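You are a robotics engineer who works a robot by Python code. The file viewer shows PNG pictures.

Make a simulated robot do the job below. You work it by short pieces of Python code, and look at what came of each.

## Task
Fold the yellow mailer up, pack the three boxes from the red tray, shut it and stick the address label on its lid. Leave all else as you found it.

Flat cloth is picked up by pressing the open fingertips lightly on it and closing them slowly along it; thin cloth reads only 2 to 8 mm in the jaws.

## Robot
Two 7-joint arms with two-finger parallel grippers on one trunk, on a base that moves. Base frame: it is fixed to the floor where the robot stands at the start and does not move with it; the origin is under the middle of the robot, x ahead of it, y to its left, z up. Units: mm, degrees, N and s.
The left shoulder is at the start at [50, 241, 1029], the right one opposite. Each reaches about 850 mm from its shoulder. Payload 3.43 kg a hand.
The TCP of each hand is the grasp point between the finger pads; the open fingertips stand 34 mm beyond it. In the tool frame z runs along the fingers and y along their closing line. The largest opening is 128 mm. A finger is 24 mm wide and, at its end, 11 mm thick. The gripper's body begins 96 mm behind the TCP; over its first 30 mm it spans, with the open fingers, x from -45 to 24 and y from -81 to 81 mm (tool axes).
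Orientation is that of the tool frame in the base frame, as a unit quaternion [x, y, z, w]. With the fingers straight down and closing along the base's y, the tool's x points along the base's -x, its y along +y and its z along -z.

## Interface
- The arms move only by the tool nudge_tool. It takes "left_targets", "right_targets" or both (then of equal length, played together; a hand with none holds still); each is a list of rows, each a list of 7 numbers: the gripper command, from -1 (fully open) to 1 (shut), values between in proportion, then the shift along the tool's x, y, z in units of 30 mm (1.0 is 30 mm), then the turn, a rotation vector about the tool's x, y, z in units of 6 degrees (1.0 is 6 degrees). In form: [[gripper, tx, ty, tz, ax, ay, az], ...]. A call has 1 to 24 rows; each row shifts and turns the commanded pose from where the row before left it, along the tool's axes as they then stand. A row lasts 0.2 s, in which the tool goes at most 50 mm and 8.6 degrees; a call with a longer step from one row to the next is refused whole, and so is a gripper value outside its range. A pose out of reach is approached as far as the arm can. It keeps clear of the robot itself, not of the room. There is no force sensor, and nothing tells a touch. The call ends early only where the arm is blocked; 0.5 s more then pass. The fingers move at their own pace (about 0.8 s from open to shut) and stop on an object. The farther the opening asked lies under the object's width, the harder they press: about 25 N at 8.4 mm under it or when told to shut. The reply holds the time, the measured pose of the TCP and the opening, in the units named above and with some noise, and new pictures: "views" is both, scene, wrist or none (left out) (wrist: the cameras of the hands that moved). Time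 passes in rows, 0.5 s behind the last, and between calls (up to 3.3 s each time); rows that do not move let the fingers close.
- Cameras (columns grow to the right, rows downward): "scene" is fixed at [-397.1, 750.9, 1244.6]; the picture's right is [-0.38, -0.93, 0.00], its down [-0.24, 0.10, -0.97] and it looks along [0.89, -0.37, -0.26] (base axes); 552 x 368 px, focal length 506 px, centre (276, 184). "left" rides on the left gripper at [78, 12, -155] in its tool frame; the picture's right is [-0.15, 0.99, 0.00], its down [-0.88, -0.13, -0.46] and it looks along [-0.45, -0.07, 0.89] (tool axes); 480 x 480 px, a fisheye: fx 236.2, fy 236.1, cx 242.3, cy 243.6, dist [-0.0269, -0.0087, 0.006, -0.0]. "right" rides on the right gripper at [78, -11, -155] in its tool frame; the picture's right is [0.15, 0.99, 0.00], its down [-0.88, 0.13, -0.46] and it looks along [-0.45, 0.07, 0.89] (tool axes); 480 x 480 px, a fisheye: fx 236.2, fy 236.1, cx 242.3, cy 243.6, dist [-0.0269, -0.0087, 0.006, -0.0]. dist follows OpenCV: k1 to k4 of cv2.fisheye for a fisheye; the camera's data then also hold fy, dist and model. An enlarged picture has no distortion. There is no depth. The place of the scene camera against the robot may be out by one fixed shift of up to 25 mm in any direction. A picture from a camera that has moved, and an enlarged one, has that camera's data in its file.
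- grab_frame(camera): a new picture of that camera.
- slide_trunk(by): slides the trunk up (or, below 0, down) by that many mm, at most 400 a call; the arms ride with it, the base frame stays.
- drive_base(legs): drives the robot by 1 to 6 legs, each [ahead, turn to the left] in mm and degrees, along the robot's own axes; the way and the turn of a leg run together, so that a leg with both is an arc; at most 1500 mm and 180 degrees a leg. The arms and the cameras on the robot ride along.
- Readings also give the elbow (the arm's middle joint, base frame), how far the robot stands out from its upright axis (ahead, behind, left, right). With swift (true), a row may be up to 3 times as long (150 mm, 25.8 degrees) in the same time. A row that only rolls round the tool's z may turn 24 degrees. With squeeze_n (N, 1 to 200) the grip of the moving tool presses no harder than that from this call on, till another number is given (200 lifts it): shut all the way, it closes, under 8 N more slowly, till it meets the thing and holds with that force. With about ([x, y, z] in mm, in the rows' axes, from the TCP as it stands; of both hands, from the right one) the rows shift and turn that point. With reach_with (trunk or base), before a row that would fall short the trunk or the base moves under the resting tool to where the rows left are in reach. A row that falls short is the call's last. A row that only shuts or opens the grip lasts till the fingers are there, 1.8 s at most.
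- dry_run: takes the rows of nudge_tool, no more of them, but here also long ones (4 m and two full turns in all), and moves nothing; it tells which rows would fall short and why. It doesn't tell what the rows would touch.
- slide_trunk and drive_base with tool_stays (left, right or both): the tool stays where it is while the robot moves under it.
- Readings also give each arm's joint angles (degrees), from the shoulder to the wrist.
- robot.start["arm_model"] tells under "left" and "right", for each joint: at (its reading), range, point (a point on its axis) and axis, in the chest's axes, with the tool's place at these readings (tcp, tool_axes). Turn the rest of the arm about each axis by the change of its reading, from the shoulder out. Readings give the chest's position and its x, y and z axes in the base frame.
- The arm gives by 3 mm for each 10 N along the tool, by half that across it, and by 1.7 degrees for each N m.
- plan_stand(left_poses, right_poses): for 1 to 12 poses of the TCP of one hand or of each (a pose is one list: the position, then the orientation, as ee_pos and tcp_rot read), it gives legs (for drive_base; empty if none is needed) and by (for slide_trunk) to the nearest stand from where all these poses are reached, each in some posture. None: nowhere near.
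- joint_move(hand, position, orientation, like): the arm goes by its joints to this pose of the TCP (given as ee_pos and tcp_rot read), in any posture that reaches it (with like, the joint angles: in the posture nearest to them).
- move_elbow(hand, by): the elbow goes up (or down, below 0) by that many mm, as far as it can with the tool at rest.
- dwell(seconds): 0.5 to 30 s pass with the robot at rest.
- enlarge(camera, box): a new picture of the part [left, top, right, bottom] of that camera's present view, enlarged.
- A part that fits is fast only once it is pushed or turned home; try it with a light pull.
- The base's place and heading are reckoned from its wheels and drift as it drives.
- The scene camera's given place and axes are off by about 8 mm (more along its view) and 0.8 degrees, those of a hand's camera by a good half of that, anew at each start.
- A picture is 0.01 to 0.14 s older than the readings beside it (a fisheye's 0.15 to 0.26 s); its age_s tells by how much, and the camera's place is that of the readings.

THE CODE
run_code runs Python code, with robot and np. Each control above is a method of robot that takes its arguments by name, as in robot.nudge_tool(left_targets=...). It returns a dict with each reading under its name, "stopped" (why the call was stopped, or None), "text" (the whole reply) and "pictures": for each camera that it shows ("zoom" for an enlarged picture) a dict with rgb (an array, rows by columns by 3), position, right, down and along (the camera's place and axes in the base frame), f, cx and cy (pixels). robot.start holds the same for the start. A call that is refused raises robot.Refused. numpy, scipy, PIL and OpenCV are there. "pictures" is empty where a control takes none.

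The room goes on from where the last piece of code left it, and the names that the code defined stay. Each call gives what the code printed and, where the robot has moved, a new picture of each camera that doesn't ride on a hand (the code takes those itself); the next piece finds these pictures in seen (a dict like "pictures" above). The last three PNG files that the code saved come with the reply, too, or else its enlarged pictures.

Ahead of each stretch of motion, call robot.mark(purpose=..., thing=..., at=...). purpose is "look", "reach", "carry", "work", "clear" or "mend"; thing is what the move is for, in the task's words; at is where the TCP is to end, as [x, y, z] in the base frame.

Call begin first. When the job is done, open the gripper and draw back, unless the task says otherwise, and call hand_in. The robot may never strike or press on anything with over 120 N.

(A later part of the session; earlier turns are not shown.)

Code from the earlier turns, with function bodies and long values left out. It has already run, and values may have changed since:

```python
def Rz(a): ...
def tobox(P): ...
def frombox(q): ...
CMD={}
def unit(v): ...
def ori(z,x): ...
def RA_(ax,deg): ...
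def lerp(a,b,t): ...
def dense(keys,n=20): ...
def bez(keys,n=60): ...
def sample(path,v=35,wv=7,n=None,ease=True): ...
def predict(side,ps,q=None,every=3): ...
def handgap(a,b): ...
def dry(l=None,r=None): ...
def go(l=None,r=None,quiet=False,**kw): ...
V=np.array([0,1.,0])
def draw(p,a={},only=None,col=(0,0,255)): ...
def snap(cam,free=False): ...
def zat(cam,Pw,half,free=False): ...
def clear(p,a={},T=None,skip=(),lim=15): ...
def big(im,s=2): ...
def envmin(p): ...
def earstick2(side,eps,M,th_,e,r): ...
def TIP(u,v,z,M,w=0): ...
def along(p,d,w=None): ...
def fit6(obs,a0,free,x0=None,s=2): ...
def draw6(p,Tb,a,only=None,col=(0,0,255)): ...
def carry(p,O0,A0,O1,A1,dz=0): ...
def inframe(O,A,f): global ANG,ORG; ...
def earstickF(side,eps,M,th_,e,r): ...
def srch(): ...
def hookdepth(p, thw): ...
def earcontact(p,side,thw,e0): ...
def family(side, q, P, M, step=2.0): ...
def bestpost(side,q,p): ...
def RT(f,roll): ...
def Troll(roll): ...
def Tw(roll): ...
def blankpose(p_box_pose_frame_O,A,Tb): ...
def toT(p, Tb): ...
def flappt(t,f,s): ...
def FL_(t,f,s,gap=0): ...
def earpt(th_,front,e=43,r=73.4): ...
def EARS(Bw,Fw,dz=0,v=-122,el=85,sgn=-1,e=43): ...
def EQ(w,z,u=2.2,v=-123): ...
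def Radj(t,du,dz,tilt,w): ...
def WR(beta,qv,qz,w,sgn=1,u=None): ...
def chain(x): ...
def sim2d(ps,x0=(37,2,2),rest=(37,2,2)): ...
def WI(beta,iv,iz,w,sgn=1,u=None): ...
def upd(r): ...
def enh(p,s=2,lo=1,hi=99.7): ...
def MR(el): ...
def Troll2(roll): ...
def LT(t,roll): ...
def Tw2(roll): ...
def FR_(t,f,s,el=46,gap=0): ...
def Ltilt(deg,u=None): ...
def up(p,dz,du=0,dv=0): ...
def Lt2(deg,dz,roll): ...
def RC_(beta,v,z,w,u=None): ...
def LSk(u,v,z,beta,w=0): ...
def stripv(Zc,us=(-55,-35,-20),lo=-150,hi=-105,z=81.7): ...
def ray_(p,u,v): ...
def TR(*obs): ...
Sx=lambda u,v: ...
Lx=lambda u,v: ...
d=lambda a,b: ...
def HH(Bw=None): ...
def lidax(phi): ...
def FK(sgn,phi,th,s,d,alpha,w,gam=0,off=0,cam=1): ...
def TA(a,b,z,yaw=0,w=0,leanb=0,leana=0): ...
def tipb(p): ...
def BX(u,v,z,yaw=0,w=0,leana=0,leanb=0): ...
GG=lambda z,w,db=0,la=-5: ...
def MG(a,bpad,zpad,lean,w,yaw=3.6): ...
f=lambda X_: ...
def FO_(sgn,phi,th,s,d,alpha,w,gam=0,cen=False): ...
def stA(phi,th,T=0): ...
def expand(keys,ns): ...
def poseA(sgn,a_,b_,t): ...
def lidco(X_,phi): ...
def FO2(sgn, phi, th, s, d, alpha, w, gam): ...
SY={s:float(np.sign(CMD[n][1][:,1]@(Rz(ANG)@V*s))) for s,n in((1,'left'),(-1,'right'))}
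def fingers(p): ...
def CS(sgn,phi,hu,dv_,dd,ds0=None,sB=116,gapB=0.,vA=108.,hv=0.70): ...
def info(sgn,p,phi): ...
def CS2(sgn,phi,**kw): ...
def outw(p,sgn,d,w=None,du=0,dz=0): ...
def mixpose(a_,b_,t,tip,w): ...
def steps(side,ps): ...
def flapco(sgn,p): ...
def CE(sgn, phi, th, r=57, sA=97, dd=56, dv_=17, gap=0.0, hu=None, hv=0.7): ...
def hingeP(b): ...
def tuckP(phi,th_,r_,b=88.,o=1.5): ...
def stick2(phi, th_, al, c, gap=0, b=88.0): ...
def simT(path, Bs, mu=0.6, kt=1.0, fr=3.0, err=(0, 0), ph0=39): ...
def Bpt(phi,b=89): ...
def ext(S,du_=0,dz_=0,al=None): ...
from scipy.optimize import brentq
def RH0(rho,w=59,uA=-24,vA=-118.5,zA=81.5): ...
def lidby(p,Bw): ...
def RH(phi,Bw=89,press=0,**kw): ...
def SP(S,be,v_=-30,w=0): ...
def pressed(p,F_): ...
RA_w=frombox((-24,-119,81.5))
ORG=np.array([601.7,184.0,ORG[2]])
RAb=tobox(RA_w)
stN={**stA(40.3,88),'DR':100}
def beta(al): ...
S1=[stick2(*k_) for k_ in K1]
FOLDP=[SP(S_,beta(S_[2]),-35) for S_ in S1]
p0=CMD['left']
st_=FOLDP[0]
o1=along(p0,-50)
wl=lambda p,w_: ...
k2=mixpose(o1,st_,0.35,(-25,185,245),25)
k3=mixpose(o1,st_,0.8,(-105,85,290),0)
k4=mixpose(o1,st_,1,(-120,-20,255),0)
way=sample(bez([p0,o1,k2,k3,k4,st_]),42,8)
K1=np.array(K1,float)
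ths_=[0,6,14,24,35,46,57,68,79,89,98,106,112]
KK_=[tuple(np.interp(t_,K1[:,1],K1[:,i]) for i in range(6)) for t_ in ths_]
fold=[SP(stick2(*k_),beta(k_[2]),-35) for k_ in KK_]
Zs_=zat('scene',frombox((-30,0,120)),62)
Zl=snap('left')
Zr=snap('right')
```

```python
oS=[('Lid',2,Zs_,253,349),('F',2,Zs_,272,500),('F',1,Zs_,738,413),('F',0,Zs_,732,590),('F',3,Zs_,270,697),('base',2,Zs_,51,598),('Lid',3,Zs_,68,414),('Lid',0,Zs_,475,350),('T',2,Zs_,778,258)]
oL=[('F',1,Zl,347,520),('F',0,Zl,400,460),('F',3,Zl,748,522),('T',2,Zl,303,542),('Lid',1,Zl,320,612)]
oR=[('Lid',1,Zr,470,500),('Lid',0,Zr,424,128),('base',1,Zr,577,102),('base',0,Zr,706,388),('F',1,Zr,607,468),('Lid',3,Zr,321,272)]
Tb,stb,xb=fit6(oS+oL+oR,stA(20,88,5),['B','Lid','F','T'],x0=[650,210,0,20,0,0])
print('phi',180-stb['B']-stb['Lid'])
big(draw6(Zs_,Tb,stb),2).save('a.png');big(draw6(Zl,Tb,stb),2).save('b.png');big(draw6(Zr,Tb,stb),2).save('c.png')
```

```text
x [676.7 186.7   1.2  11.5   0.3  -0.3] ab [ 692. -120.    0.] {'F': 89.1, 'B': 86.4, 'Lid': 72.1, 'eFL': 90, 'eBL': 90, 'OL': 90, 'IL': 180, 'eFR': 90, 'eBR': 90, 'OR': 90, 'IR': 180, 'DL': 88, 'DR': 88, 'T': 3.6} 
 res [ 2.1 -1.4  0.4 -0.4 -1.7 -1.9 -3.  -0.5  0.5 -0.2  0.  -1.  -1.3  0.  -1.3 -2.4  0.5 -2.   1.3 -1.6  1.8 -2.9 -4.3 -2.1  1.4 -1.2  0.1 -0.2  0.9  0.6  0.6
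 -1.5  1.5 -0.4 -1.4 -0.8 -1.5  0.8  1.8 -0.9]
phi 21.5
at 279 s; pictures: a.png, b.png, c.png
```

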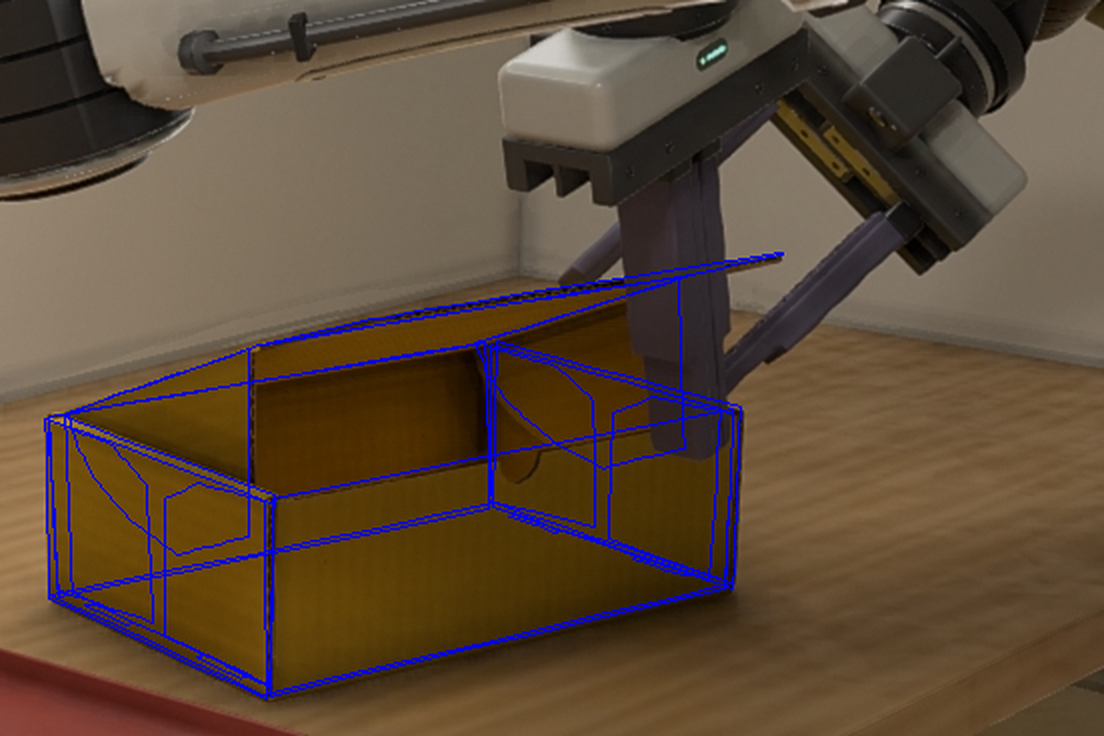

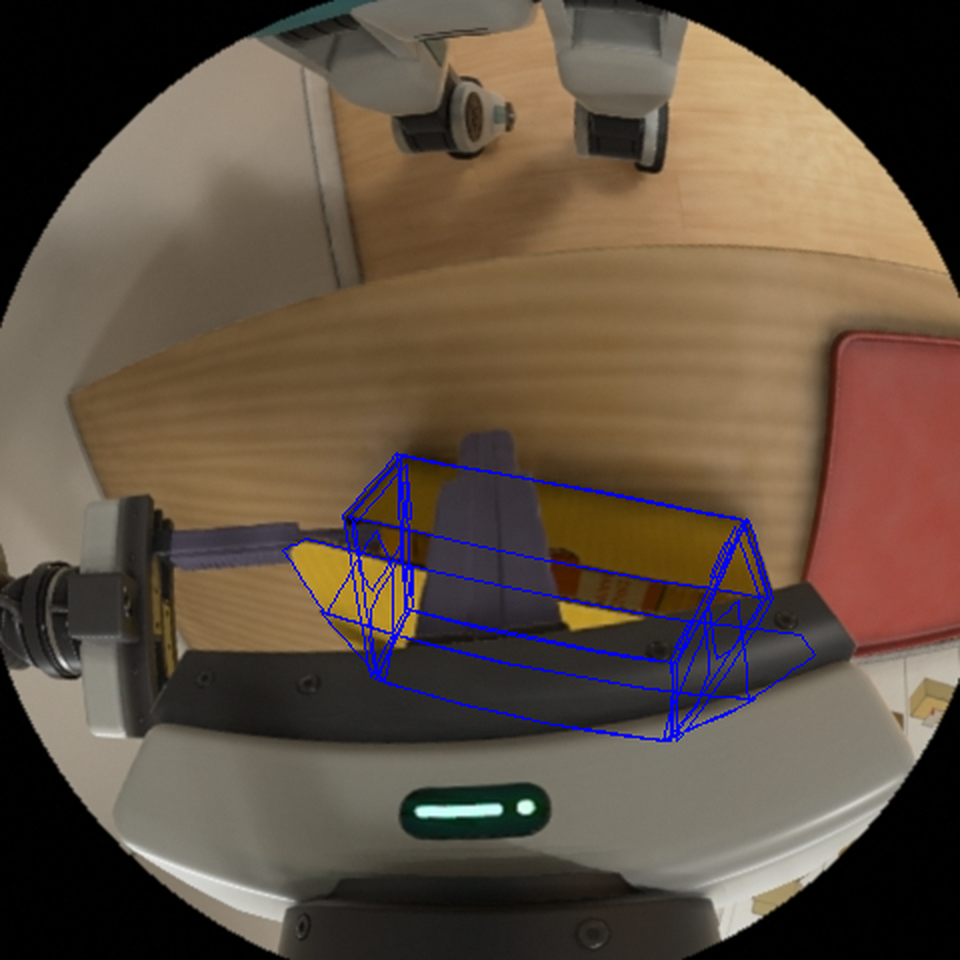

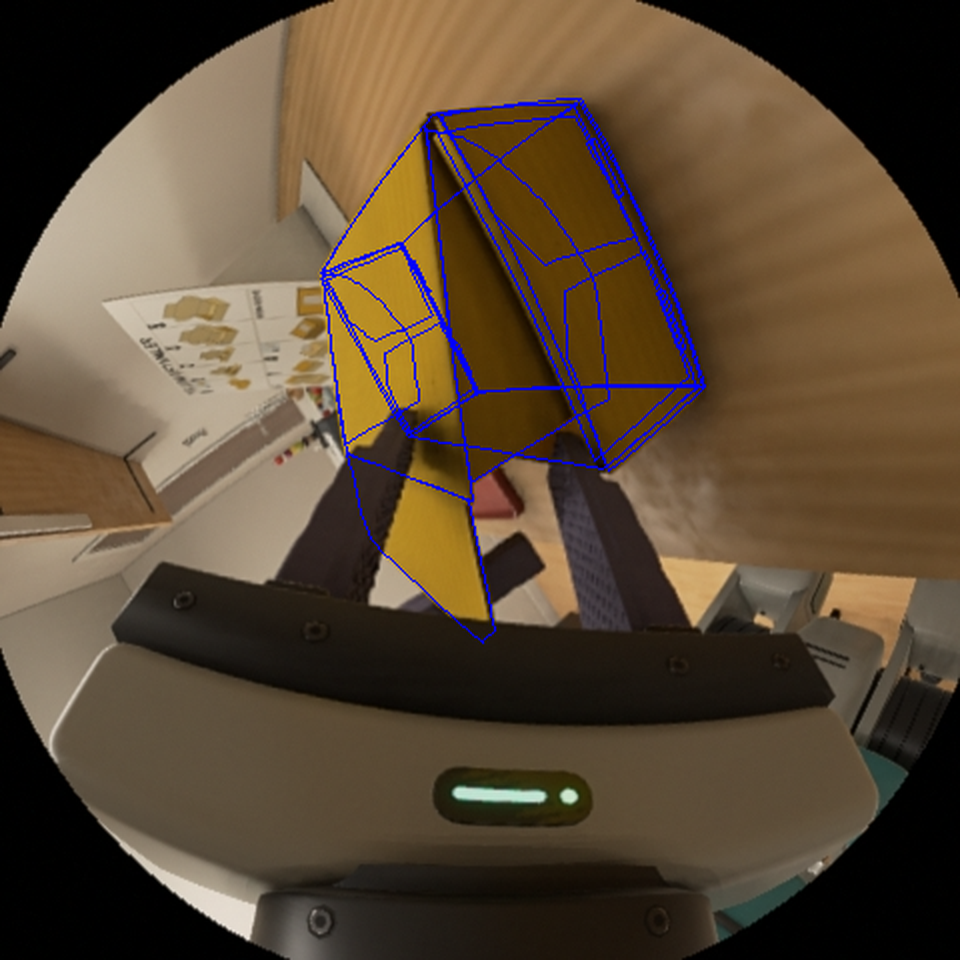

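```python
ORG=np.array([676.7,186.7,ORG[2]]); ANG=11.5; BW=86.5
stN={**stA(21.5,88,3.6)}
pR=(CMD['right'][0]+np.array([0,0,2.8]),CMD['right'][1],58.6)
print('R',lidby(pR,86.5),info(-1,pR,21.5),clear(pR,stN,lim=12)); A_f=fingers(pR)[SY[-1]]; print('Alow',np.round(A_f[np.argmin(A_f[:,2])],1))
print('L',tipb(CMD['left']),clear(CMD['left'],stN,lim=25))
def FT(phi,th_,v_,w,r_=44,b=None,off=0):
    b=BW if b is None else b
    P_=tuckP(phi,th_,r_,b,off); g_=np.radians(th_-phi)
    return TIP(P_[0],v_,P_[1],ori(-V,np.array([-np.cos(g_),0,-np.sin(g_)])),w)
p0=CMD['left']; pre=FT(22.5,3,124,34); fin=FT(22.5,3,50,34)
k1=up(p0,0,-22,0); k2=mixpose(p0,pre,0.45,(-175,50,115),10); k3=mixpose(p0,pre,0.9,(-150,150,135),30); k4=outw(pre,1,18)
way=sample(bez([p0,k1,k2,k3,k4,pre]),42,8)
print(len(way),steps('left',way))
for p in way: print(tipb(p),round(p[2]),clear(p,stN,lim=14),{k:round(v_) for k,v_ in envmin(p).items() if v_<60})
roll=[FT(np.interp(t_,[3,35],[22.5,38]),t_,50,0) for t_ in np.linspace(3,84,12)]
for t_,p in zip(np.linspace(3,84,12),roll): print(round(t_),tipb(p),clear(p,stA(np.interp(t_,[3,35],[22.5,38]),88,t_),skip=('T',),lim=14),{k:round(v_) for k,v_ in envmin(p).items() if v_<60})
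predict('left',way+sample([pre,fin],30,8)+roll,every=3)
```

```text
R (np.float64(22.396782492673104), np.float64(115.71154203502545), np.float64(-75.22250350405238)) ('A', [151.9, 44.0, -93.9], 'Bin', [133.6, -13.6, -64.6], 'Bc', [115.7, -3.3, -75.2], 'w', 58.6, 'Azmin', 79) ['F/f+ 3', 'Lid/f- 3', 'eFR/f+ 6', 'DR/f+ 4', 'OR/f+ 5', 'IR/f+ 1']
Alow [ -63.3 -105.3   78.6]
L [-134.3  -37.9   91.4] ['T/f-thick -3']
12 (np.float64(23.19354185197498), np.float64(7.2764160746336355))
[-145.4  -28.8   93.3] 1 ['T/f-thick 7'] {}
[-152.3  -10.6   97.2] 4 ['T/f-thick 12'] {}
[-155.3    7.6  101.4] 7 [] {}
[-156.2   25.9  106. ] 10 ['T/f-thick 14'] {}
[-155.4   44.1  111. ] 13 ['T/f-thick 12'] {}
[-152.8   62.3  116.3] 16 ['T/f-thick 8'] {}
[-148.5   80.1  122.1] 19 ['T/f- 10'] {}
[-142.1   97.5  128.2] 23 ['T/f- 7'] {}
[-133.2  113.7  134.8] 26 ['T/f- 3'] {}
[-120.4  127.4  142.1] 30 [] {'tray': 54}
[-106.   132.   148.5] 33 [] {'tray': 48}
[-98.3 124.  151.3] 34 [] {'table': 59, 'tray': 47}
3 [-98.3  50.  151.3] [] {'table': 59, 'tray': 47}
10 [-95.4  50.  157. ] [] {'tray': 52}
18 [-91.7  50.  162.4] [] {'tray': 58}
25 [-87.4  50.  167.4] [] {}
32 [-82.4  50.  172.1] [] {}
40 [-80.5  50.  170. ] [] {}
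47 [-80.   50.  164.4] [] {'tray': 60}
55 [-78.7  50.  158.9] [] {'tray': 54}
62 [-76.8  50.  153.6] [] {'tray': 49}
69 [-74.2  50.  148.6] ['DL/f+thick 13'] {'tray': 46, 'sheet': 56}
77 [-70.9  50.  143.9] ['DL/f+thick 8'] {'tray': 41, 'sheet': 53}
84 [-67.1  50.  139.7] ['DL/f+thick 4'] {'table': 51, 'tray': 30, 'sheet': 50}
left 0 [ 68  51 -68 133  83 -84  90] err 0 elbow ab [ 527.  265. 1145.] wrist [ 543.  -28. 1209.]
left 3 [ 52  80 -59 130 109 -60  54] err 0 elbow ab [ 414.  364. 1181.] wrist [ 577.  111. 1173.]
left 6 [ 43  88 -62 111 147 -61  11] err 0 elbow ab [ 379.  379. 1202.] wrist [ 620.  223. 1111.]
left 9 [ 26  77 -47  86 164 -83  -2] err 0 elbow ab [ 399.  364. 1147.] wrist [ 669.  292. 1035.]
left 12 [ 25  69 -43  82 164 -85   1] err 0 elbow ab [ 412.  345. 1109.] wrist [ 686.  271. 1010.]
left 15 [ 24  67 -44  91 162 -75   3] err 0 elbow ab [ 414.  340. 1099.] wrist [ 672.  214. 1010.]
left 18 [ 25  66 -42  91 161 -75  -2] err 0 elbow ab [ 417.  338. 1098.] wrist [ 679.  212. 1021.]
left 21 [ 26  64 -39  89 159 -76 -12] err 0 elbow ab [ 422.  332. 1090.] wrist [ 690.  210. 1029.]
left 24 [ 23  60 -35  86 155 -78 -34] err 0 elbow ab [ 421.  322. 1072.] wrist [ 693.  209. 1013.]
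left 27 [ 22  55 -32  82 150 -81 -54] err 0 elbow ab [ 425.  307. 1052.] wrist [703. 206. 999.]
at 279 s; pictures: none, as the robot has not moved
```

```python
def RC0(kap,w,hv=0.72,vB=-72,zB=62,gapB=0.,Bw=None):
    Bw=BW if Bw is None else Bw
    k_=np.radians(kap); y_=np.array([-np.cos(k_),0,np.sin(k_)]); e_=np.array([np.sin(k_),0,np.cos(k_)]); h=-hv*V+np.sqrt(1-hv**2)*e_
    z_=-h; M_=np.array([np.cross(y_,z_),y_,z_]).T
    p=TIP(0,0,0,M_,w); B_f=fingers(p)[-1]; i=np.argmin(B_f[:,0]); a=B_f[i]
    uw=76.5+zB/np.tan(np.radians(Bw))+1.5
    return (p[0]+Rz(ANG)@(np.array([uw+gapB,vB,zB])-a),p[1],w)
def lidbyA(p,Bw=None):
    Q=fingers(p)[1]; D_=Q-HH(Bw); s_=np.hypot(D_[:,0],D_[:,2]); a=np.degrees(np.arctan2(D_[:,2],-D_[:,0])-1.5/s_); i=np.argmin(a); return round(a[i],1),round(s_[i]),round(Q[i,1])
def RC(phi,w=85,**kw):
    def g_(k_):
        Q=fingers(RC0(k_,w,**kw))[1]; D_=Q-HH(); return (np.degrees(np.arctan2(D_[:,2],-D_[:,0])-1.5/np.hypot(D_[:,0],D_[:,2]))).min()-phi
    return RC0(brentq(g_,0,75),w,**kw)
for hv in (0.6,0.75):
  for ph in (40,30,20,5):
    p=RC(ph,hv=hv); print(hv,ph,tipb(p),lidbyA(p),np.round(Rz(ANG).T@p[1],2).T.tolist(),clear(p,stA(ph,88,60),lim=12),{k:round(v_) for k,v_ in envmin(p).items() if v_<60})
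  r0=CMD['right']; tg=RC(40,hv=hv); o1=along(r0,-45)
  rway=sample(bez([r0,o1,up(lerp(o1,tg,0.6),40,0,-50),along(tg,-50),tg]),35,8)
  predict('right',rway+[RC(ph,hv=hv) for ph in (35,30,25,20)],every=3)
```

```text
0.6 40 [ 59.  -63.1  98.4] (np.float64(40.0), 72, -72) [[-0.46, -0.8, -0.39], [-0.65, 0.0, 0.76], [-0.61, 0.6, -0.52]] ['B/f- 2', 'Lid/f+ 1'] {'table': 53}
0.6 30 [ 53.7 -63.1  94.5] (np.float64(30.0), 74, -72) [[-0.39, -0.8, -0.45], [-0.75, 0.0, 0.66], [-0.53, 0.6, -0.6]] ['B/f- 2', 'Lid/f+ 2'] {'table': 54}
0.6 20 [ 49.  -63.1  89.7] (np.float64(20.0), 77, -72) [[-0.32, -0.8, -0.51], [-0.85, 0.0, 0.53], [-0.42, 0.6, -0.68]] ['B/f- 2', 'Lid/f+ 1'] {'table': 55}
0.6 5 [ 43.2 -63.1  80.7] (np.float64(5.0), 81, -72) [[-0.18, -0.8, -0.57], [-0.95, -0.0, 0.3], [-0.24, 0.6, -0.76]] ['B/f- 2', 'Lid/f+ 2'] {'table': 58}
right 0 [ 55  40 -62 107 -83  53  89] err 0 elbow ab [ 343. -615. 1082.] wrist [ 565. -418. 1128.]
right 3 [ 64  34 -63  92 -75  68 103] err 0 elbow ab [ 383. -597. 1110.] wrist [ 626. -430. 1163.]
right 6 [ 72  24 -66  70 -68  82 112] err 0 elbow ab [ 429. -555. 1134.] wrist [ 700. -430. 1173.]
right 9 [ 79   5 -69  31 -63  98 114] err 0 elbow ab [ 477. -464. 1166.] wrist [ 776. -426. 1160.]
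right 10 [  88   -5 -134   12    0  100  107] err 12 elbow ab [ 489. -415. 1193.] wrist [ 787. -424. 1153.]
right 11 [  87   -5 -127   12   -6  100  114] err 34 elbow ab [ 489. -414. 1188.] wrist [ 786. -421. 1147.]
right 12 [  86   -5 -127   11   -5  100  121] err 55 elbow ab [ 488. -410. 1182.] wrist [ 785. -416. 1136.]
right 13 [  84   -7 -126   10   -4  100  126] err 68 elbow ab [ 488. -402. 1173.] wrist [ 784. -406. 1122.]
right 14 [  83   -8 -130    9    0  100  126] err 68 elbow ab [ 487. -396. 1168.] wrist [ 783. -398. 1115.]
right 15 [  86   -6 -130   16    0   95  124] err 58 elbow ab [ 489. -407. 1184.] wrist [ 783. -390. 1123.]
right 16 [  87   -6 -131   16   -1   95  122] err 46 elbow ab [ 489. -405. 1187.] wrist [ 783. -386. 1127.]
right 17 [  87   -7 -131   16   -2   94  119] err 31 elbow ab [ 490. -403. 1189.] wrist [ 784. -382. 1132.]
right 18 [  88   -7 -132   16   -4   91  117] err 13 elbow ab [ 490. -400. 1191.] wrist [ 784. -378. 1135.]
0.75 40 [ 60.3 -64.5  99.5] (np.float64(40.0), 72, -72) [[-0.57, -0.66, -0.48], [-0.65, -0.0, 0.76], [-0.51, 0.75, -0.43]] ['B/f- 2', 'Lid/f+ 1'] {'table': 53}
0.75 30 [ 54.8 -64.5  95.8] (np.float64(30.0), 74, -72) [[-0.49, -0.66, -0.57], [-0.75, 0.0, 0.66], [-0.43, 0.75, -0.5]] ['B/f- 2', 'Lid/f+ 2'] {'table': 54}
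0.75 20 [ 49.9 -64.5  91.1] (np.float64(20.0), 77, -72) [[-0.4, -0.66, -0.64], [-0.85, 0.0, 0.53], [-0.35, 0.75, -0.56]] ['B/f- 2', 'Lid/f+ 1'] {'table': 55}
0.75 5 [ 43.7 -64.5  82.3] (np.float64(5.0), 81, -72) [[-0.23, -0.66, -0.71], [-0.95, -0.0, 0.3], [-0.2, 0.75, -0.63]] ['B/f- 2', 'Lid/f+ 2'] {'table': 57}
right 0 [ 54  40 -62 107 -83  53  88] err 0 elbow ab [ 342. -615. 1081.] wrist [ 565. -419. 1126.]
right 3 [ 62  36 -62  93 -73  66 101] err 0 elbow ab [ 374. -602. 1102.] wrist [ 622. -440. 1152.]
right 6 [ 68  27 -64  73 -65  78 111] err 0 elbow ab [ 413. -568. 1119.] wrist [ 687. -450. 1154.]
right 9 [ 73  14 -66  44 -59  91 118] err 0 elbow ab [ 456. -507. 1138.] wrist [ 752. -455. 1136.]
right 11 [ 79  -3 -68   7 -57 100 116] err 14 elbow ab [ 485. -419. 1167.] wrist [ 780. -453. 1116.]
right 12 [ 78  -4 -68   7 -55 100 122] err 28 elbow ab [ 485. -416. 1162.] wrist [ 779. -447. 1106.]
right 13 [ 77  -5 -68   7 -54 100 127] err 41 elbow ab [ 484. -410. 1155.] wrist [ 777. -436. 1094.]
right 14 [ 76  -6 -68   7 -54 100 128] err 41 elbow ab [ 484. -406. 1152.] wrist [ 776. -427. 1087.]
right 15 [ 77  -6 -69   7 -55 100 125] err 30 elbow ab [ 484. -404. 1153.] wrist [ 777. -424. 1090.]
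right 16 [ 77  -6 -69   7 -56  98 122] err 17 elbow ab [ 485. -402. 1155.] wrist [ 778. -420. 1094.]
right 17 [ 77  -6 -70   7 -57  96 119] err 3 elbow ab [ 485. -401. 1157.] wrist [ 779. -417. 1097.]
right 18 [ 78  -9 -71   2 -57  95 114] err 10 elbow ab [ 486. -387. 1162.] wrist [ 779. -414. 1099.]
at 279 s; pictures: none, as the robot has not moved
```

```python
def RC0(kap,w,hu=0.08,hv=0.62,vB=-98,zB=62,gapB=0.,Bw=None,k0=50):
    Bw=BW if Bw is None else Bw
    h=np.array([hu,-hv,np.sqrt(1-hu**2-hv**2)]); k_=np.radians(k0); y_=np.array([-np.cos(k_),0,np.sin(k_)]); y_[1]=(y_@h)/hv; y_=unit(y_)
    z_=-h; M_=RA_(V,kap-k0)@np.array([np.cross(y_,z_),y_,z_]).T
    p=TIP(0,0,0,M_,w); B_f=fingers(p)[-1]; wt=np.exp(-(B_f[:,0]-B_f[:,0].min())/0.7); a=(wt@B_f)/wt.sum(); a[0]=B_f[:,0].min()
    uw=76.5+zB/np.tan(np.radians(Bw))+1.5
    return (p[0]+Rz(ANG)@(np.array([uw+gapB,vB,zB])-a),p[1],w)
for hu,hv in ((0.1,0.62),(0.15,0.72)):
  print(hu,hv)
  for ph in (40,30,20):
    p=RC(ph,w=92,hu=hu,hv=hv); print(ph,tipb(p),lidbyA(p),np.round(Rz(ANG).T@p[1],2).T.tolist(),clear(p,stA(ph,88,60),lim=12),{k:round(v_) for k,v_ in envmin(p).items() if v_<60})
  r0=CMD['right']; tg=RC(40,w=92,hu=hu,hv=hv); o1=along(r0,-45)
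  rway=sample(bez([r0,o1,up(lerp(o1,tg,0.6),40,0,-50),along(tg,-50),tg]),35,8)
  predict('right',rway+[RC(ph,w=92,hu=hu,hv=hv) for ph in (35,30,25,20)],every=3)
  for k_ in [(39,44,28,20,0,87),(39,75,15,18,0,87),(39,113,-2,14,0,87)]:
    print(k_[:3],round(handgap(SP(stick2(*k_),15,-72),tg)))
k1=up(p0,0,-30,0); k2=mixpose(p0,pre,0.4,(-195,40,115),10); k3=mixpose(p0,pre,0.85,(-165,175,135),30); k4=outw(pre,1,35)
way=sample(bez([p0,k1,k2,k3,k4,pre]),42,8)
print(len(way),steps('left',way),[clear(p,stN,lim=14) for p in way],[round(min(envmin(p).values())) for p in way])
dry(way+sample([pre,fin],30,8),None)
```

```text
0.1 0.62
40 [ 69.9 -62.3  90.7] (np.float64(40.0), 56, -37) [[-0.88, -0.44, -0.2], [-0.46, 0.65, 0.6], [-0.13, 0.62, -0.77]] ['B/f- 1', 'Lid/f+ 2', 'eBR/f- 5', 'DR/f- 5', 'OR/f- 9', 'IR/f- 10'] {'table': 54}
30 [ 67.  -59.6  85.8] (np.float64(30.0), 56, -35) [[-0.85, -0.44, -0.29], [-0.52, 0.65, 0.55], [-0.05, 0.62, -0.78]] ['B/f- 1', 'Lid/f+ 1', 'eBR/f- 4', 'DR/f- 4', 'OR/f- 7', 'IR/f- 8'] {'table': 51}
20 [ 65.2 -54.9  78.8] (np.float64(20.0), 54, -30) [[-0.83, -0.44, -0.34], [-0.56, 0.65, 0.52], [-0.0, 0.62, -0.78]] ['B/f- 0', 'Lid/f- 1', 'eBR/f- 3', 'DR/f- 3', 'OR/f-thick 6', 'IR/f- 7'] {'table': 45}
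right 0 [ 54  41 -62 108 -85  52  90] err 0 elbow ab [ 340. -616. 1080.] wrist [ 560. -417. 1126.]
right 3 [ 60  40 -63 105 -84  57 115] err 0 elbow ab [ 353. -618. 1101.] wrist [ 578. -426. 1155.]
right 6 [ 66  37 -65  98 -84  62 138] err 0 elbow ab [ 378. -606. 1117.] wrist [ 608. -422. 1175.]
right 9 [ 70  31 -67  88 -82  68 158] err 0 elbow ab [ 405. -584. 1132.] wrist [ 646. -413. 1188.]
right 12 [ 83  25 -84  74 -66  65 172] err 0 elbow ab [ 437. -560. 1184.] wrist [ 692. -401. 1189.]
right 15 [  98   10 -119   55  -27   58  172] err 0 elbow ab [ 472. -491. 1249.] wrist [ 737. -376. 1167.]
right 18 [ 100   11 -122   63  -27   48  172] err 0 elbow ab [ 469. -495. 1259.] wrist [ 717. -360. 1156.]
right 20 [ 101   11 -124   68  -28   42  172] err 0 elbow ab [ 467. -498. 1265.] wrist [ 703. -352. 1150.]
(39, 44, 28) 49
(39, 75, 15) 58
(39, 113, -2) 57
0.15 0.72
40 [ 65.5 -68.8  95.3] (np.float64(40.0), 66, -51) [[-0.82, -0.47, -0.31], [-0.55, 0.51, 0.67], [-0.16, 0.72, -0.68]] ['B/f- 1', 'Lid/f+ 1', 'eBR/f- 4', 'DR/f- 8', 'OR/f- 8', 'IR/f- 10'] {'table': 54}
30 [ 61.4 -66.5  90.8] (np.float64(30.0), 67, -49) [[-0.78, -0.47, -0.41], [-0.63, 0.51, 0.59], [-0.07, 0.72, -0.69]] ['B/f- 1', 'Lid/f+ 2', 'eBR/f- 2', 'DR/f- 7', 'OR/f- 6', 'IR/f- 9'] {'table': 52}
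20 [ 58.7 -60.8  83.5] (np.float64(20.0), 66, -43) [[-0.74, -0.47, -0.48], [-0.67, 0.51, 0.54], [-0.01, 0.72, -0.69]] ['B/f- 0', 'Lid/f+ 1', 'eBR/f- 1', 'DR/f- 5', 'OR/f- 4', 'IR/f- 7'] {'table': 47}
right 0 [ 54  41 -62 108 -84  52  90] err 0 elbow ab [ 340. -616. 1080.] wrist [ 561. -418. 1126.]
right 3 [ 60  40 -62 102 -81  58 112] err 0 elbow ab [ 354. -617. 1100.] wrist [ 586. -434. 1153.]
right 6 [ 65  36 -64  94 -77  63 132] err 0 elbow ab [ 377. -605. 1114.] wrist [ 621. -438. 1167.]
right 9 [ 69  31 -66  82 -74  68 150] err 0 elbow ab [ 403. -584. 1127.] wrist [ 661. -436. 1173.]
right 12 [ 72  23 -68  68 -70  72 166] err 0 elbow ab [ 432. -551. 1135.] wrist [ 705. -429. 1165.]
right 15 [ 78  16 -82  55 -57  68 172] err 0 elbow ab [ 457. -516. 1157.] wrist [ 734. -402. 1137.]
right 18 [ 81  22 -91  69 -57  53 172] err 0 elbow ab [ 445. -545. 1172.] wrist [ 698. -388. 1134.]
right 19 [ 82  22 -93  72 -58  50 172] err 0 elbow ab [ 443. -547. 1175.] wrist [ 691. -383. 1130.]
(39, 44, 28) 56
(39, 75, 15) 57
(39, 113, -2) 53
12 (np.float64(26.701290124726853), np.float64(7.411598797889599)) [['T/f-thick 12'], [], [], [], [], [], [], [], [], [], [], []] [90, 92, 94, 96, 98, 101, 92, 78, 66, 55, 48, 47]
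dry: 16 rows; every row is in reach | hand gap 81
at 279 s; pictures: scene
```

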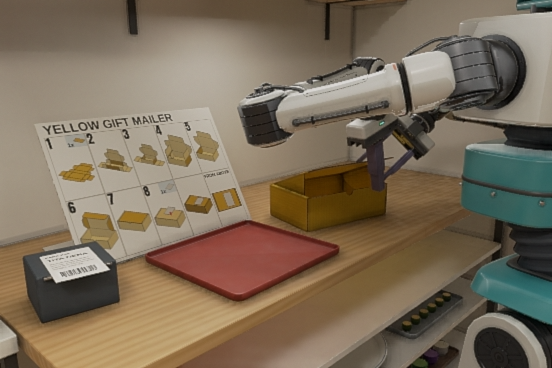

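```python
robot.mark(purpose='mend',thing='tuck flap of the mailer lid',at=[float(x) for x in way[-1][0]])
go(way,None,squeeze_n=200)
Zs_=zat('scene',frombox((-30,0,100)),62); Zl=snap('left'); Zr=snap('right')
enh(Zs_,2).save('a.png'); big(draw(Zl,stN,only=['T','Lid','F','DL','OL']),2).save('b.png'); big(draw(Zr,stN,only=['T','Lid','F','DR','OR']),2).save('c.png')
```

```text
left tcp box [-96.95 156.98 150.87] off [ 1.38 -1.02 -0.39] rot off [ 0.05  0.05 -0.23] w 33.9 q [ 23  67 -39  78 162 -89   3] elbow ab [ 413.  345. 1104.]
right tcp box [ -51.93 -111.79  127.67] off [-0.27  0.63  2.44] rot off [ 0.43 -0.16 -0.16] w 58.0 q [ 53  39 -63 108 -86  50  87] elbow ab [ 343. -610. 1072.]
t 281.8 chest [227.6, -47.8, 1217.9]
at 282 s; pictures: scene, a.png, b.png, c.png
```

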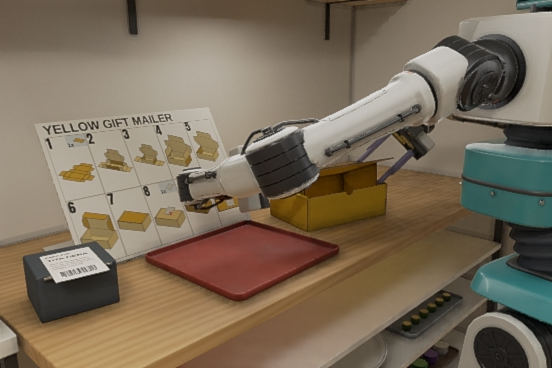

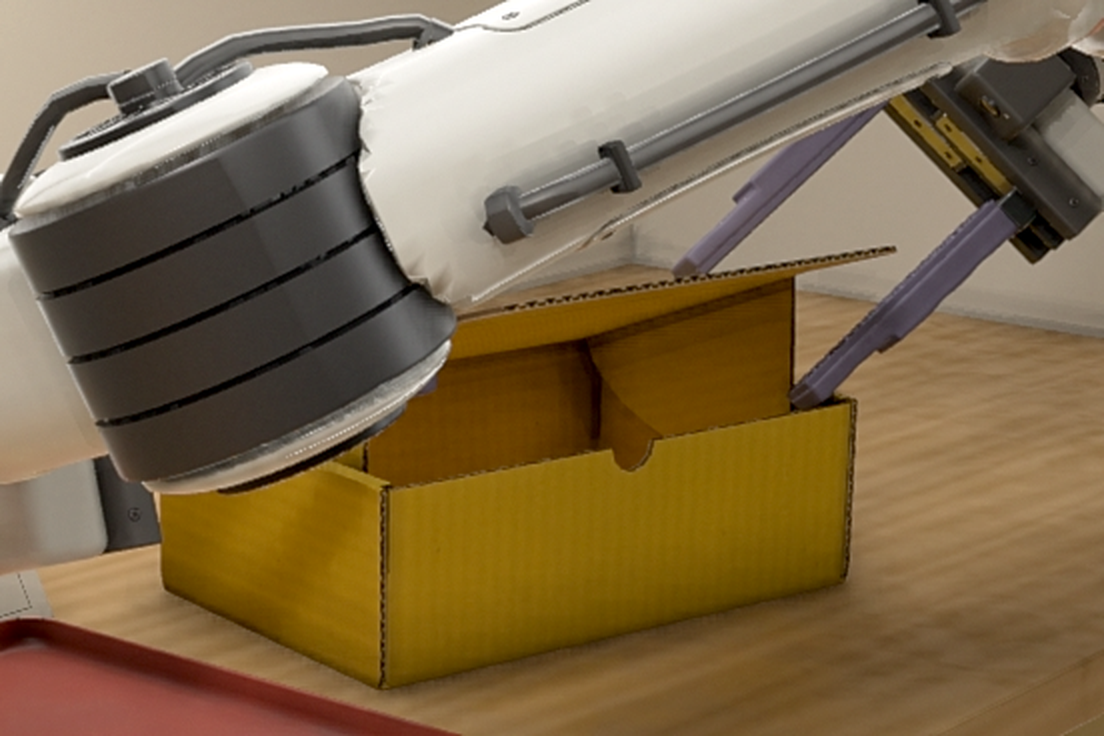

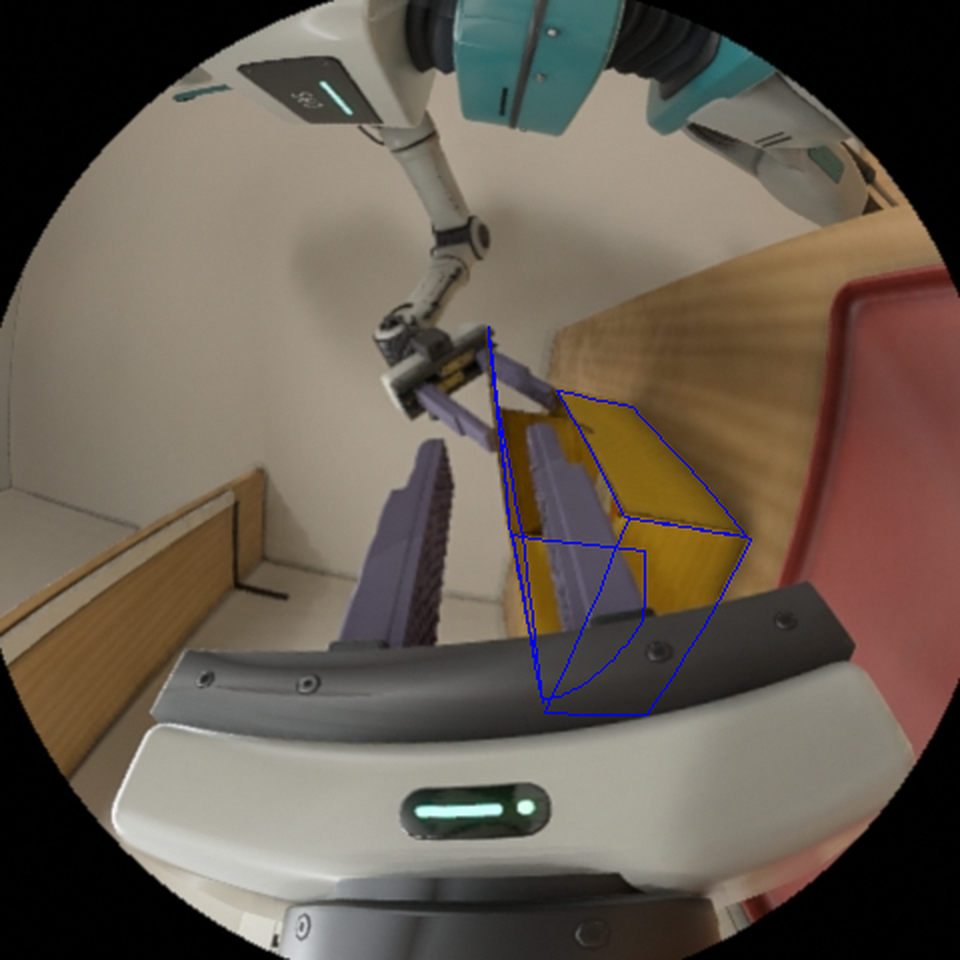

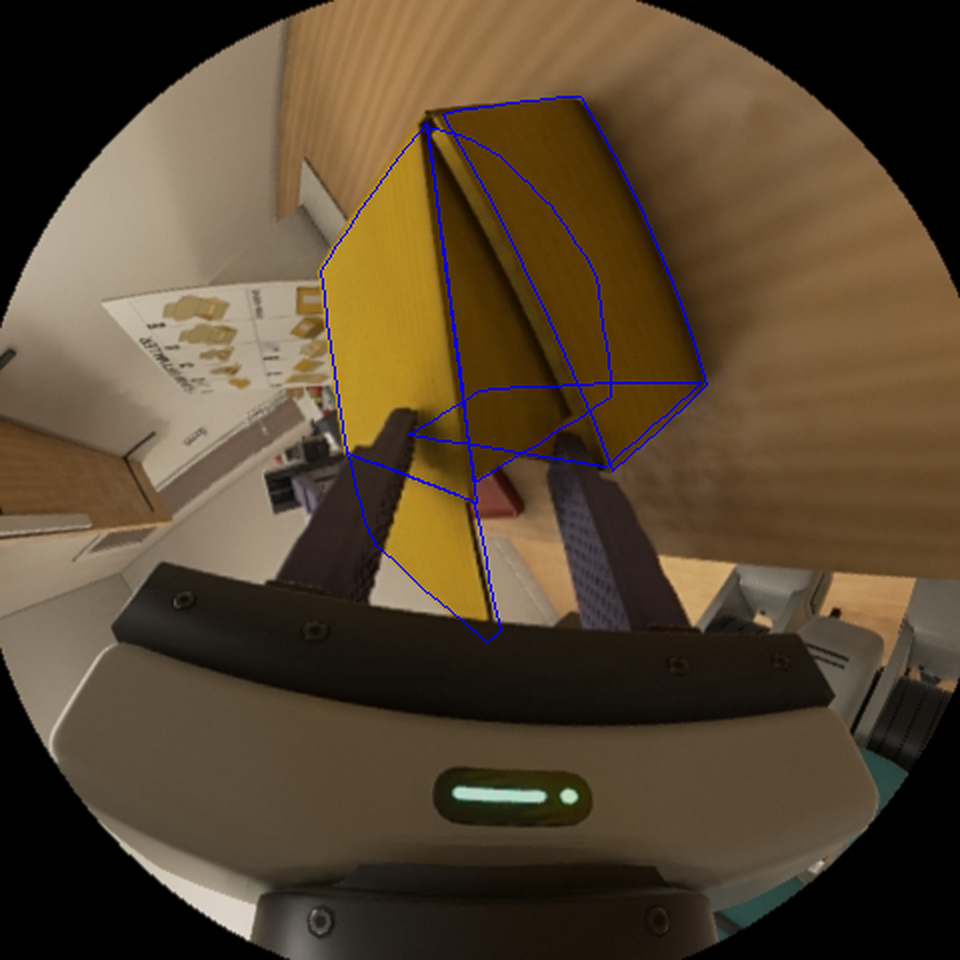

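```python
def flip(p): return (p[0],p[1]@Rz(180),p[2])
RCk=dict(w=92,hu=0.13,hv=0.68,vB=-92,gapB=1.0)
def RCF(ph): return flip(RC(ph,**RCk))
r0=CMD['right']; tg=RCF(40.5); o0=up(r0,10); o1=up(along(r0,-45),12)
m1=mixpose(o1,tg,0.55,(45,-150,150),80); m2=up(along(tg,-45),12,12)
rway=sample(bez([r0,o0,o1,m1,m2,up(tg,3,6),tg]),35,8.2)
n_=len(rway); print(n_,steps('right',rway))
phs=np.interp(np.arange(n_),[3,n_-1],[21.8,39]); tts=np.interp(np.arange(n_),[3,n_-1],[3,20])
for p,a_,b_ in zip(rway,phs,tts): print(tipb(p),round(p[2]),round(a_),clear(p,stA(a_,88,b_),lim=12))
predict('right',rway+[RCF(ph) for ph in (35,30,25,20)],every=3)
for ph in (40.5,30,20): print(ph,lidbyA(RC(ph,**RCk)),clear(RCF(ph),stA(ph,88,60),lim=8),np.round(fingers(RCF(ph))[1][[0,5]],1).tolist())
for k_ in [(39,44,28,20,0,87),(39,75,15,18,0,87),(39,113,-2,14,0,87)]:
    print(k_[:3],round(handgap(SP(stick2(*k_),15,-72),tg)))
```

```text
11 (np.float64(24.300043307355484), np.float64(7.396176083193136))
[-45.9 -93.7 119.2] 60 22 ['eFR/f+ 9', 'DR/f+ 1', 'OR/f+ 7', 'IR/f+ 5']
[ -29.  -106.2  129.8] 64 22 ['DR/f+ 9']
[ -12.7 -111.7  134.4] 68 22 []
[   3.  -113.6  136.4] 72 22 []
[  18.  -112.8  136.6] 75 24 []
[  32.4 -109.6  135.1] 79 27 []
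[  45.9 -103.8  131.7] 83 29 []
[ 58.3 -95.  125.9] 86 32 ['B/f+ 12', 'OR/f+ 9']
[ 68.7 -81.5 115.8] 89 34 ['B/f+ -1', 'Lid/f+ 3', 'eBR/f+ -1', 'DR/f+ 3', 'OR/f+ 3', 'IR/f+ 4']
[ 71.9 -65.9 101.6] 92 37 ['B/f+ 5', 'Lid/f+ 6', 'eBR/f+ 10', 'DR/f+ 8']
[ 68.2 -60.   93.5] 92 39 ['B/f+ 2', 'Lid/f- 3', 'eBR/f+ 8', 'DR/f+ 6', 'OR/f+ 12']
right 0 [ 54  40 -61 107 -83  53  84] err 0 elbow ab [ 343. -614. 1081.] wrist [ 566. -417. 1129.]
right 3 [ 61  34 -58  90 -75  66  53] err 0 elbow ab [ 379. -594. 1097.] wrist [ 633. -445. 1157.]
right 6 [ 67  24 -59  71 -75  76  26] err 0 elbow ab [ 424. -552. 1114.] wrist [ 696. -435. 1168.]
right 9 [ 71  11 -62  54 -79  78   2] err 0 elbow ab [ 459. -493. 1126.] wrist [ 740. -390. 1154.]
right 12 [ 68  15 -64  65 -84  71   3] err 0 elbow ab [ 446. -510. 1112.] wrist [ 712. -373. 1145.]
right 14 [ 66  16 -65  70 -88  67   5] err 0 elbow ab [ 440. -516. 1105.] wrist [ 697. -364. 1138.]
40.5 (np.float64(40.5), 62, -39) ['B/f+ 2', 'Lid/f- 1', 'DR/f+ 6'] [[82.8, -91.4, 61.4], [101.0, -81.4, 67.2]]
30 (np.float64(30.0), 62, -36) ['B/f+ 2', 'Lid/f- 2', 'eBR/f+ 7', 'DR/f+ 5'] [[82.8, -88.7, 58.4], [100.2, -78.7, 66.3]]
20 (np.float64(20.0), 60, -31) ['B/f+ 1', 'Lid/f+ 1', 'eBR/f+thick 5', 'DR/f+ 3'] [[82.8, -83.2, 52.5], [99.6, -73.2, 61.7]]
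(39, 44, 28) 43
(39, 75, 15) 43
(39, 113, -2) 38
at 282 s; pictures: none, as the robot has not moved
```

```python
o1=up(along(r0,-60),12,-6); m1=mixpose(o1,tg,0.55,(50,-165,150),80); m2=up(along(tg,-40),15,38)
rway=sample(bez([r0,up(r0,14,-3),o1,m1,m2,up(tg,5,16),tg]),35,8.2)
n_=len(rway); phs=np.interp(np.arange(n_),[3,n_-1],[21.8,39]); tts=np.interp(np.arange(n_),[3,n_-1],[3,20])
print(n_,steps('right',rway),[clear(p,stA(a_,88,b_),lim=8) for p,a_,b_ in zip(rway,phs,tts)])
ins=[FT(22.2,3,105,32),FT(22,3,78,26),FT(21.8,3,56,20),FT(21.8,3,50,16),FT(21.8,3,50,0)]
robot.mark(purpose='reach',thing='tuck flap of the mailer lid',at=[float(x) for x in ins[-1][0]])
go(ins,None)
Zs_=zat('scene',frombox((-30,0,100)),62); Zl=snap('left'); Zr=snap('right')
big(draw(Zl,stN,only=['T','Lid','F','DL','OL']),2).save('b.png'); big(draw(Zr,stN,only=['T','Lid','F','DR','OR']),2).save('c.png')
```

```text
11 (np.float64(28.353825283668414), np.float64(7.63457572905775)) [['DR/f+ 2', 'OR/f+ 8', 'IR/f+ 7'], [], [], [], [], [], [], [], [], [], ['B/f+ 2', 'Lid/f- 3', 'DR/f+ 6']]
left tcp box [-99.33  82.56 149.37] off [-0.13 -1.44  0.31] rot off [0.12 0.09 0.08] w 2.3 q [ 13  59 -24  91 151 -78  11] elbow ab [ 399.  326. 1056.]
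right tcp box [ -51.79 -111.62  127.87] off [-0.14  0.81  2.64] rot off [ 0.4  -0.31 -0.11] w 58.6 q [ 53  39 -63 107 -86  50  87] elbow ab [ 343. -610. 1072.]
t 283.5 chest [226.9, -48.9, 1218.0]
at 284 s; pictures: scene, b.png, c.png
```

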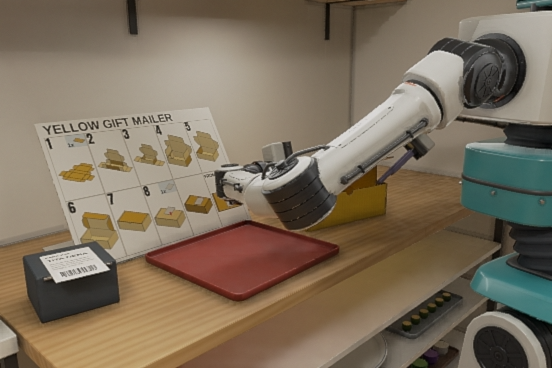

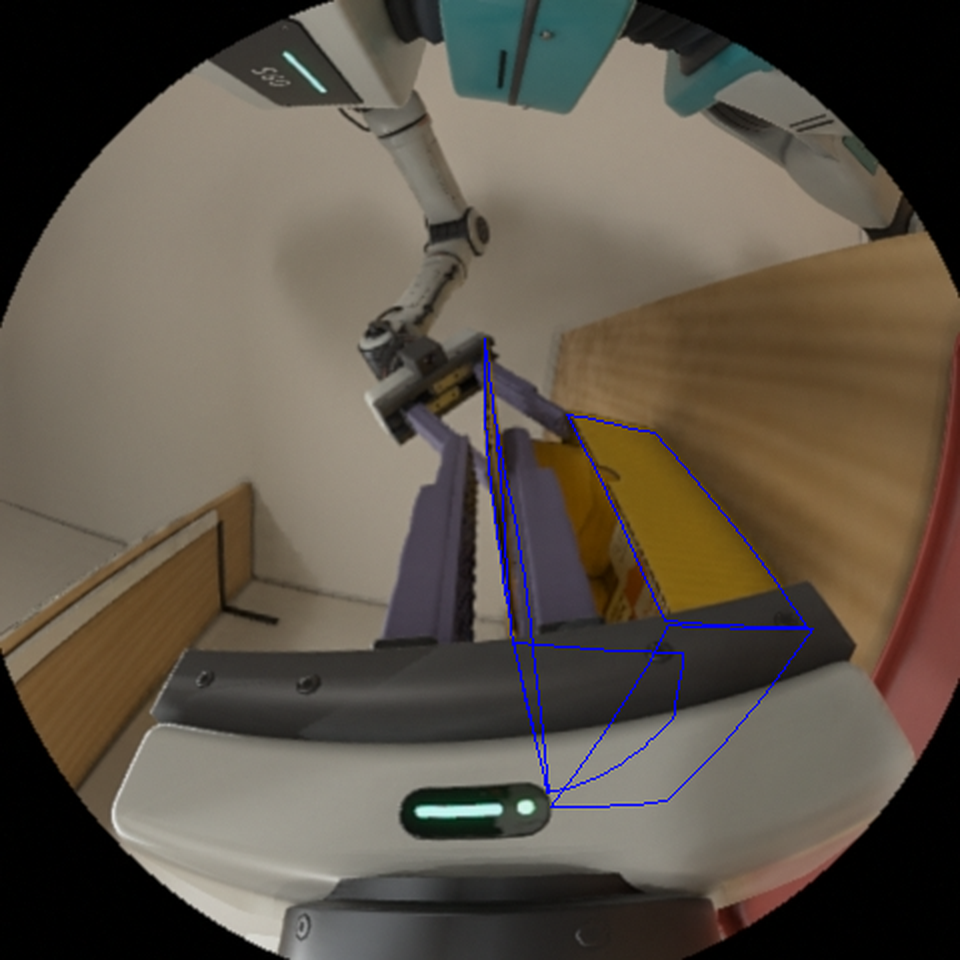

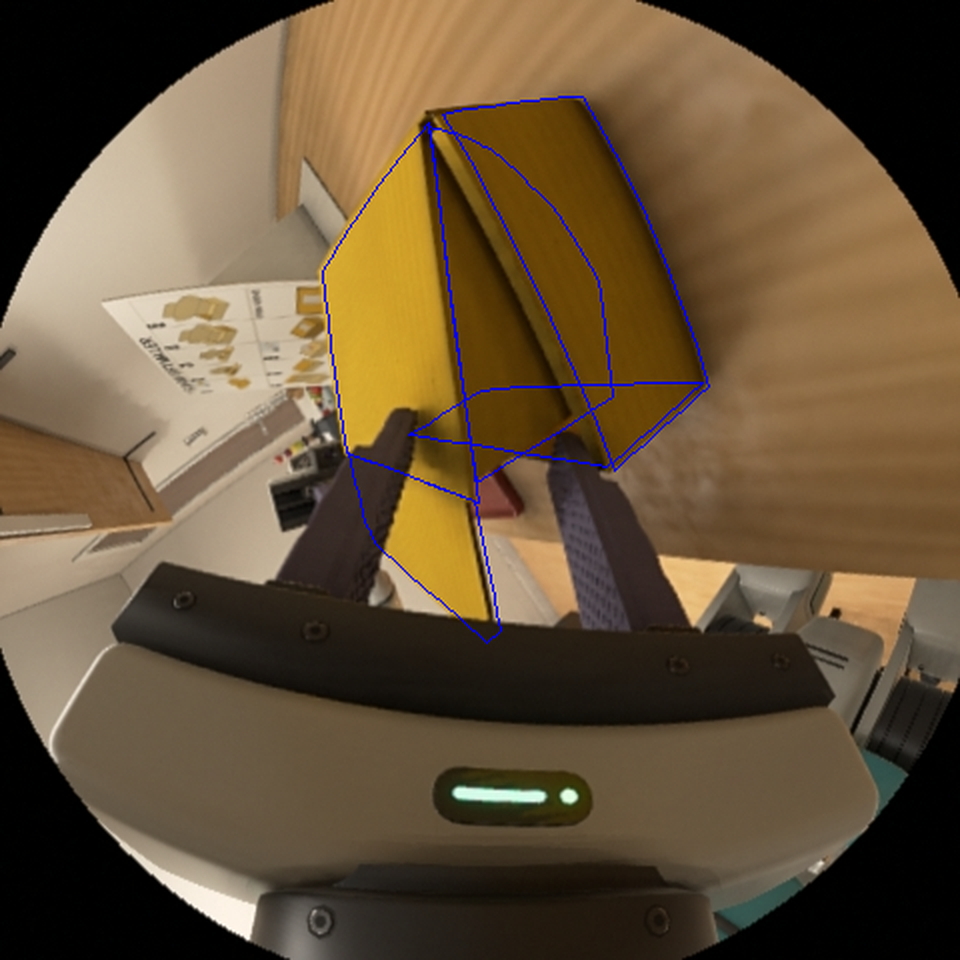

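```python
lw=[FT(a_,b_,50,0) for a_,b_ in zip(phs,np.interp(np.arange(n_),[3,n_-1],[3,16]))]
robot.mark(purpose='work',thing='tuck flap of the mailer lid',at=[float(x) for x in lw[-1][0]])
go(lw,rway)
Zs_=zat('scene',frombox((-30,0,100)),62); Zl=snap('left'); Zr=snap('right'); stN=stA(39,88,16)
enh(Zs_,2).save('a.png');big(draw(Zl,stN,only=['T','Lid','F','DL','OL']),2).save('b.png'); big(draw(Zr,stN,only=['T','Lid','B','DR','OR']),2).save('c.png')
```

```text
left tcp box [-75.21  83.78 191.57] off [ 0.22 -0.22  0.94] rot off [ 0.06  0.19 -0.33] w 2.1 q [ 18  56 -20  90 147 -80  25] elbow ab [ 414.  314. 1055.]
right tcp box [ 73.4  -83.61 118.27] off [ 0.29 -0.54  0.36] rot off [-0.08 -0.23 -0.19] w 92.1 q [ 70  11 -63  54 -80  77   1] elbow ab [ 456. -487. 1122.]
t 286.6 chest [227.2, -48.9, 1218.3]
at 287 s; pictures: scene, a.png, b.png, c.png
```

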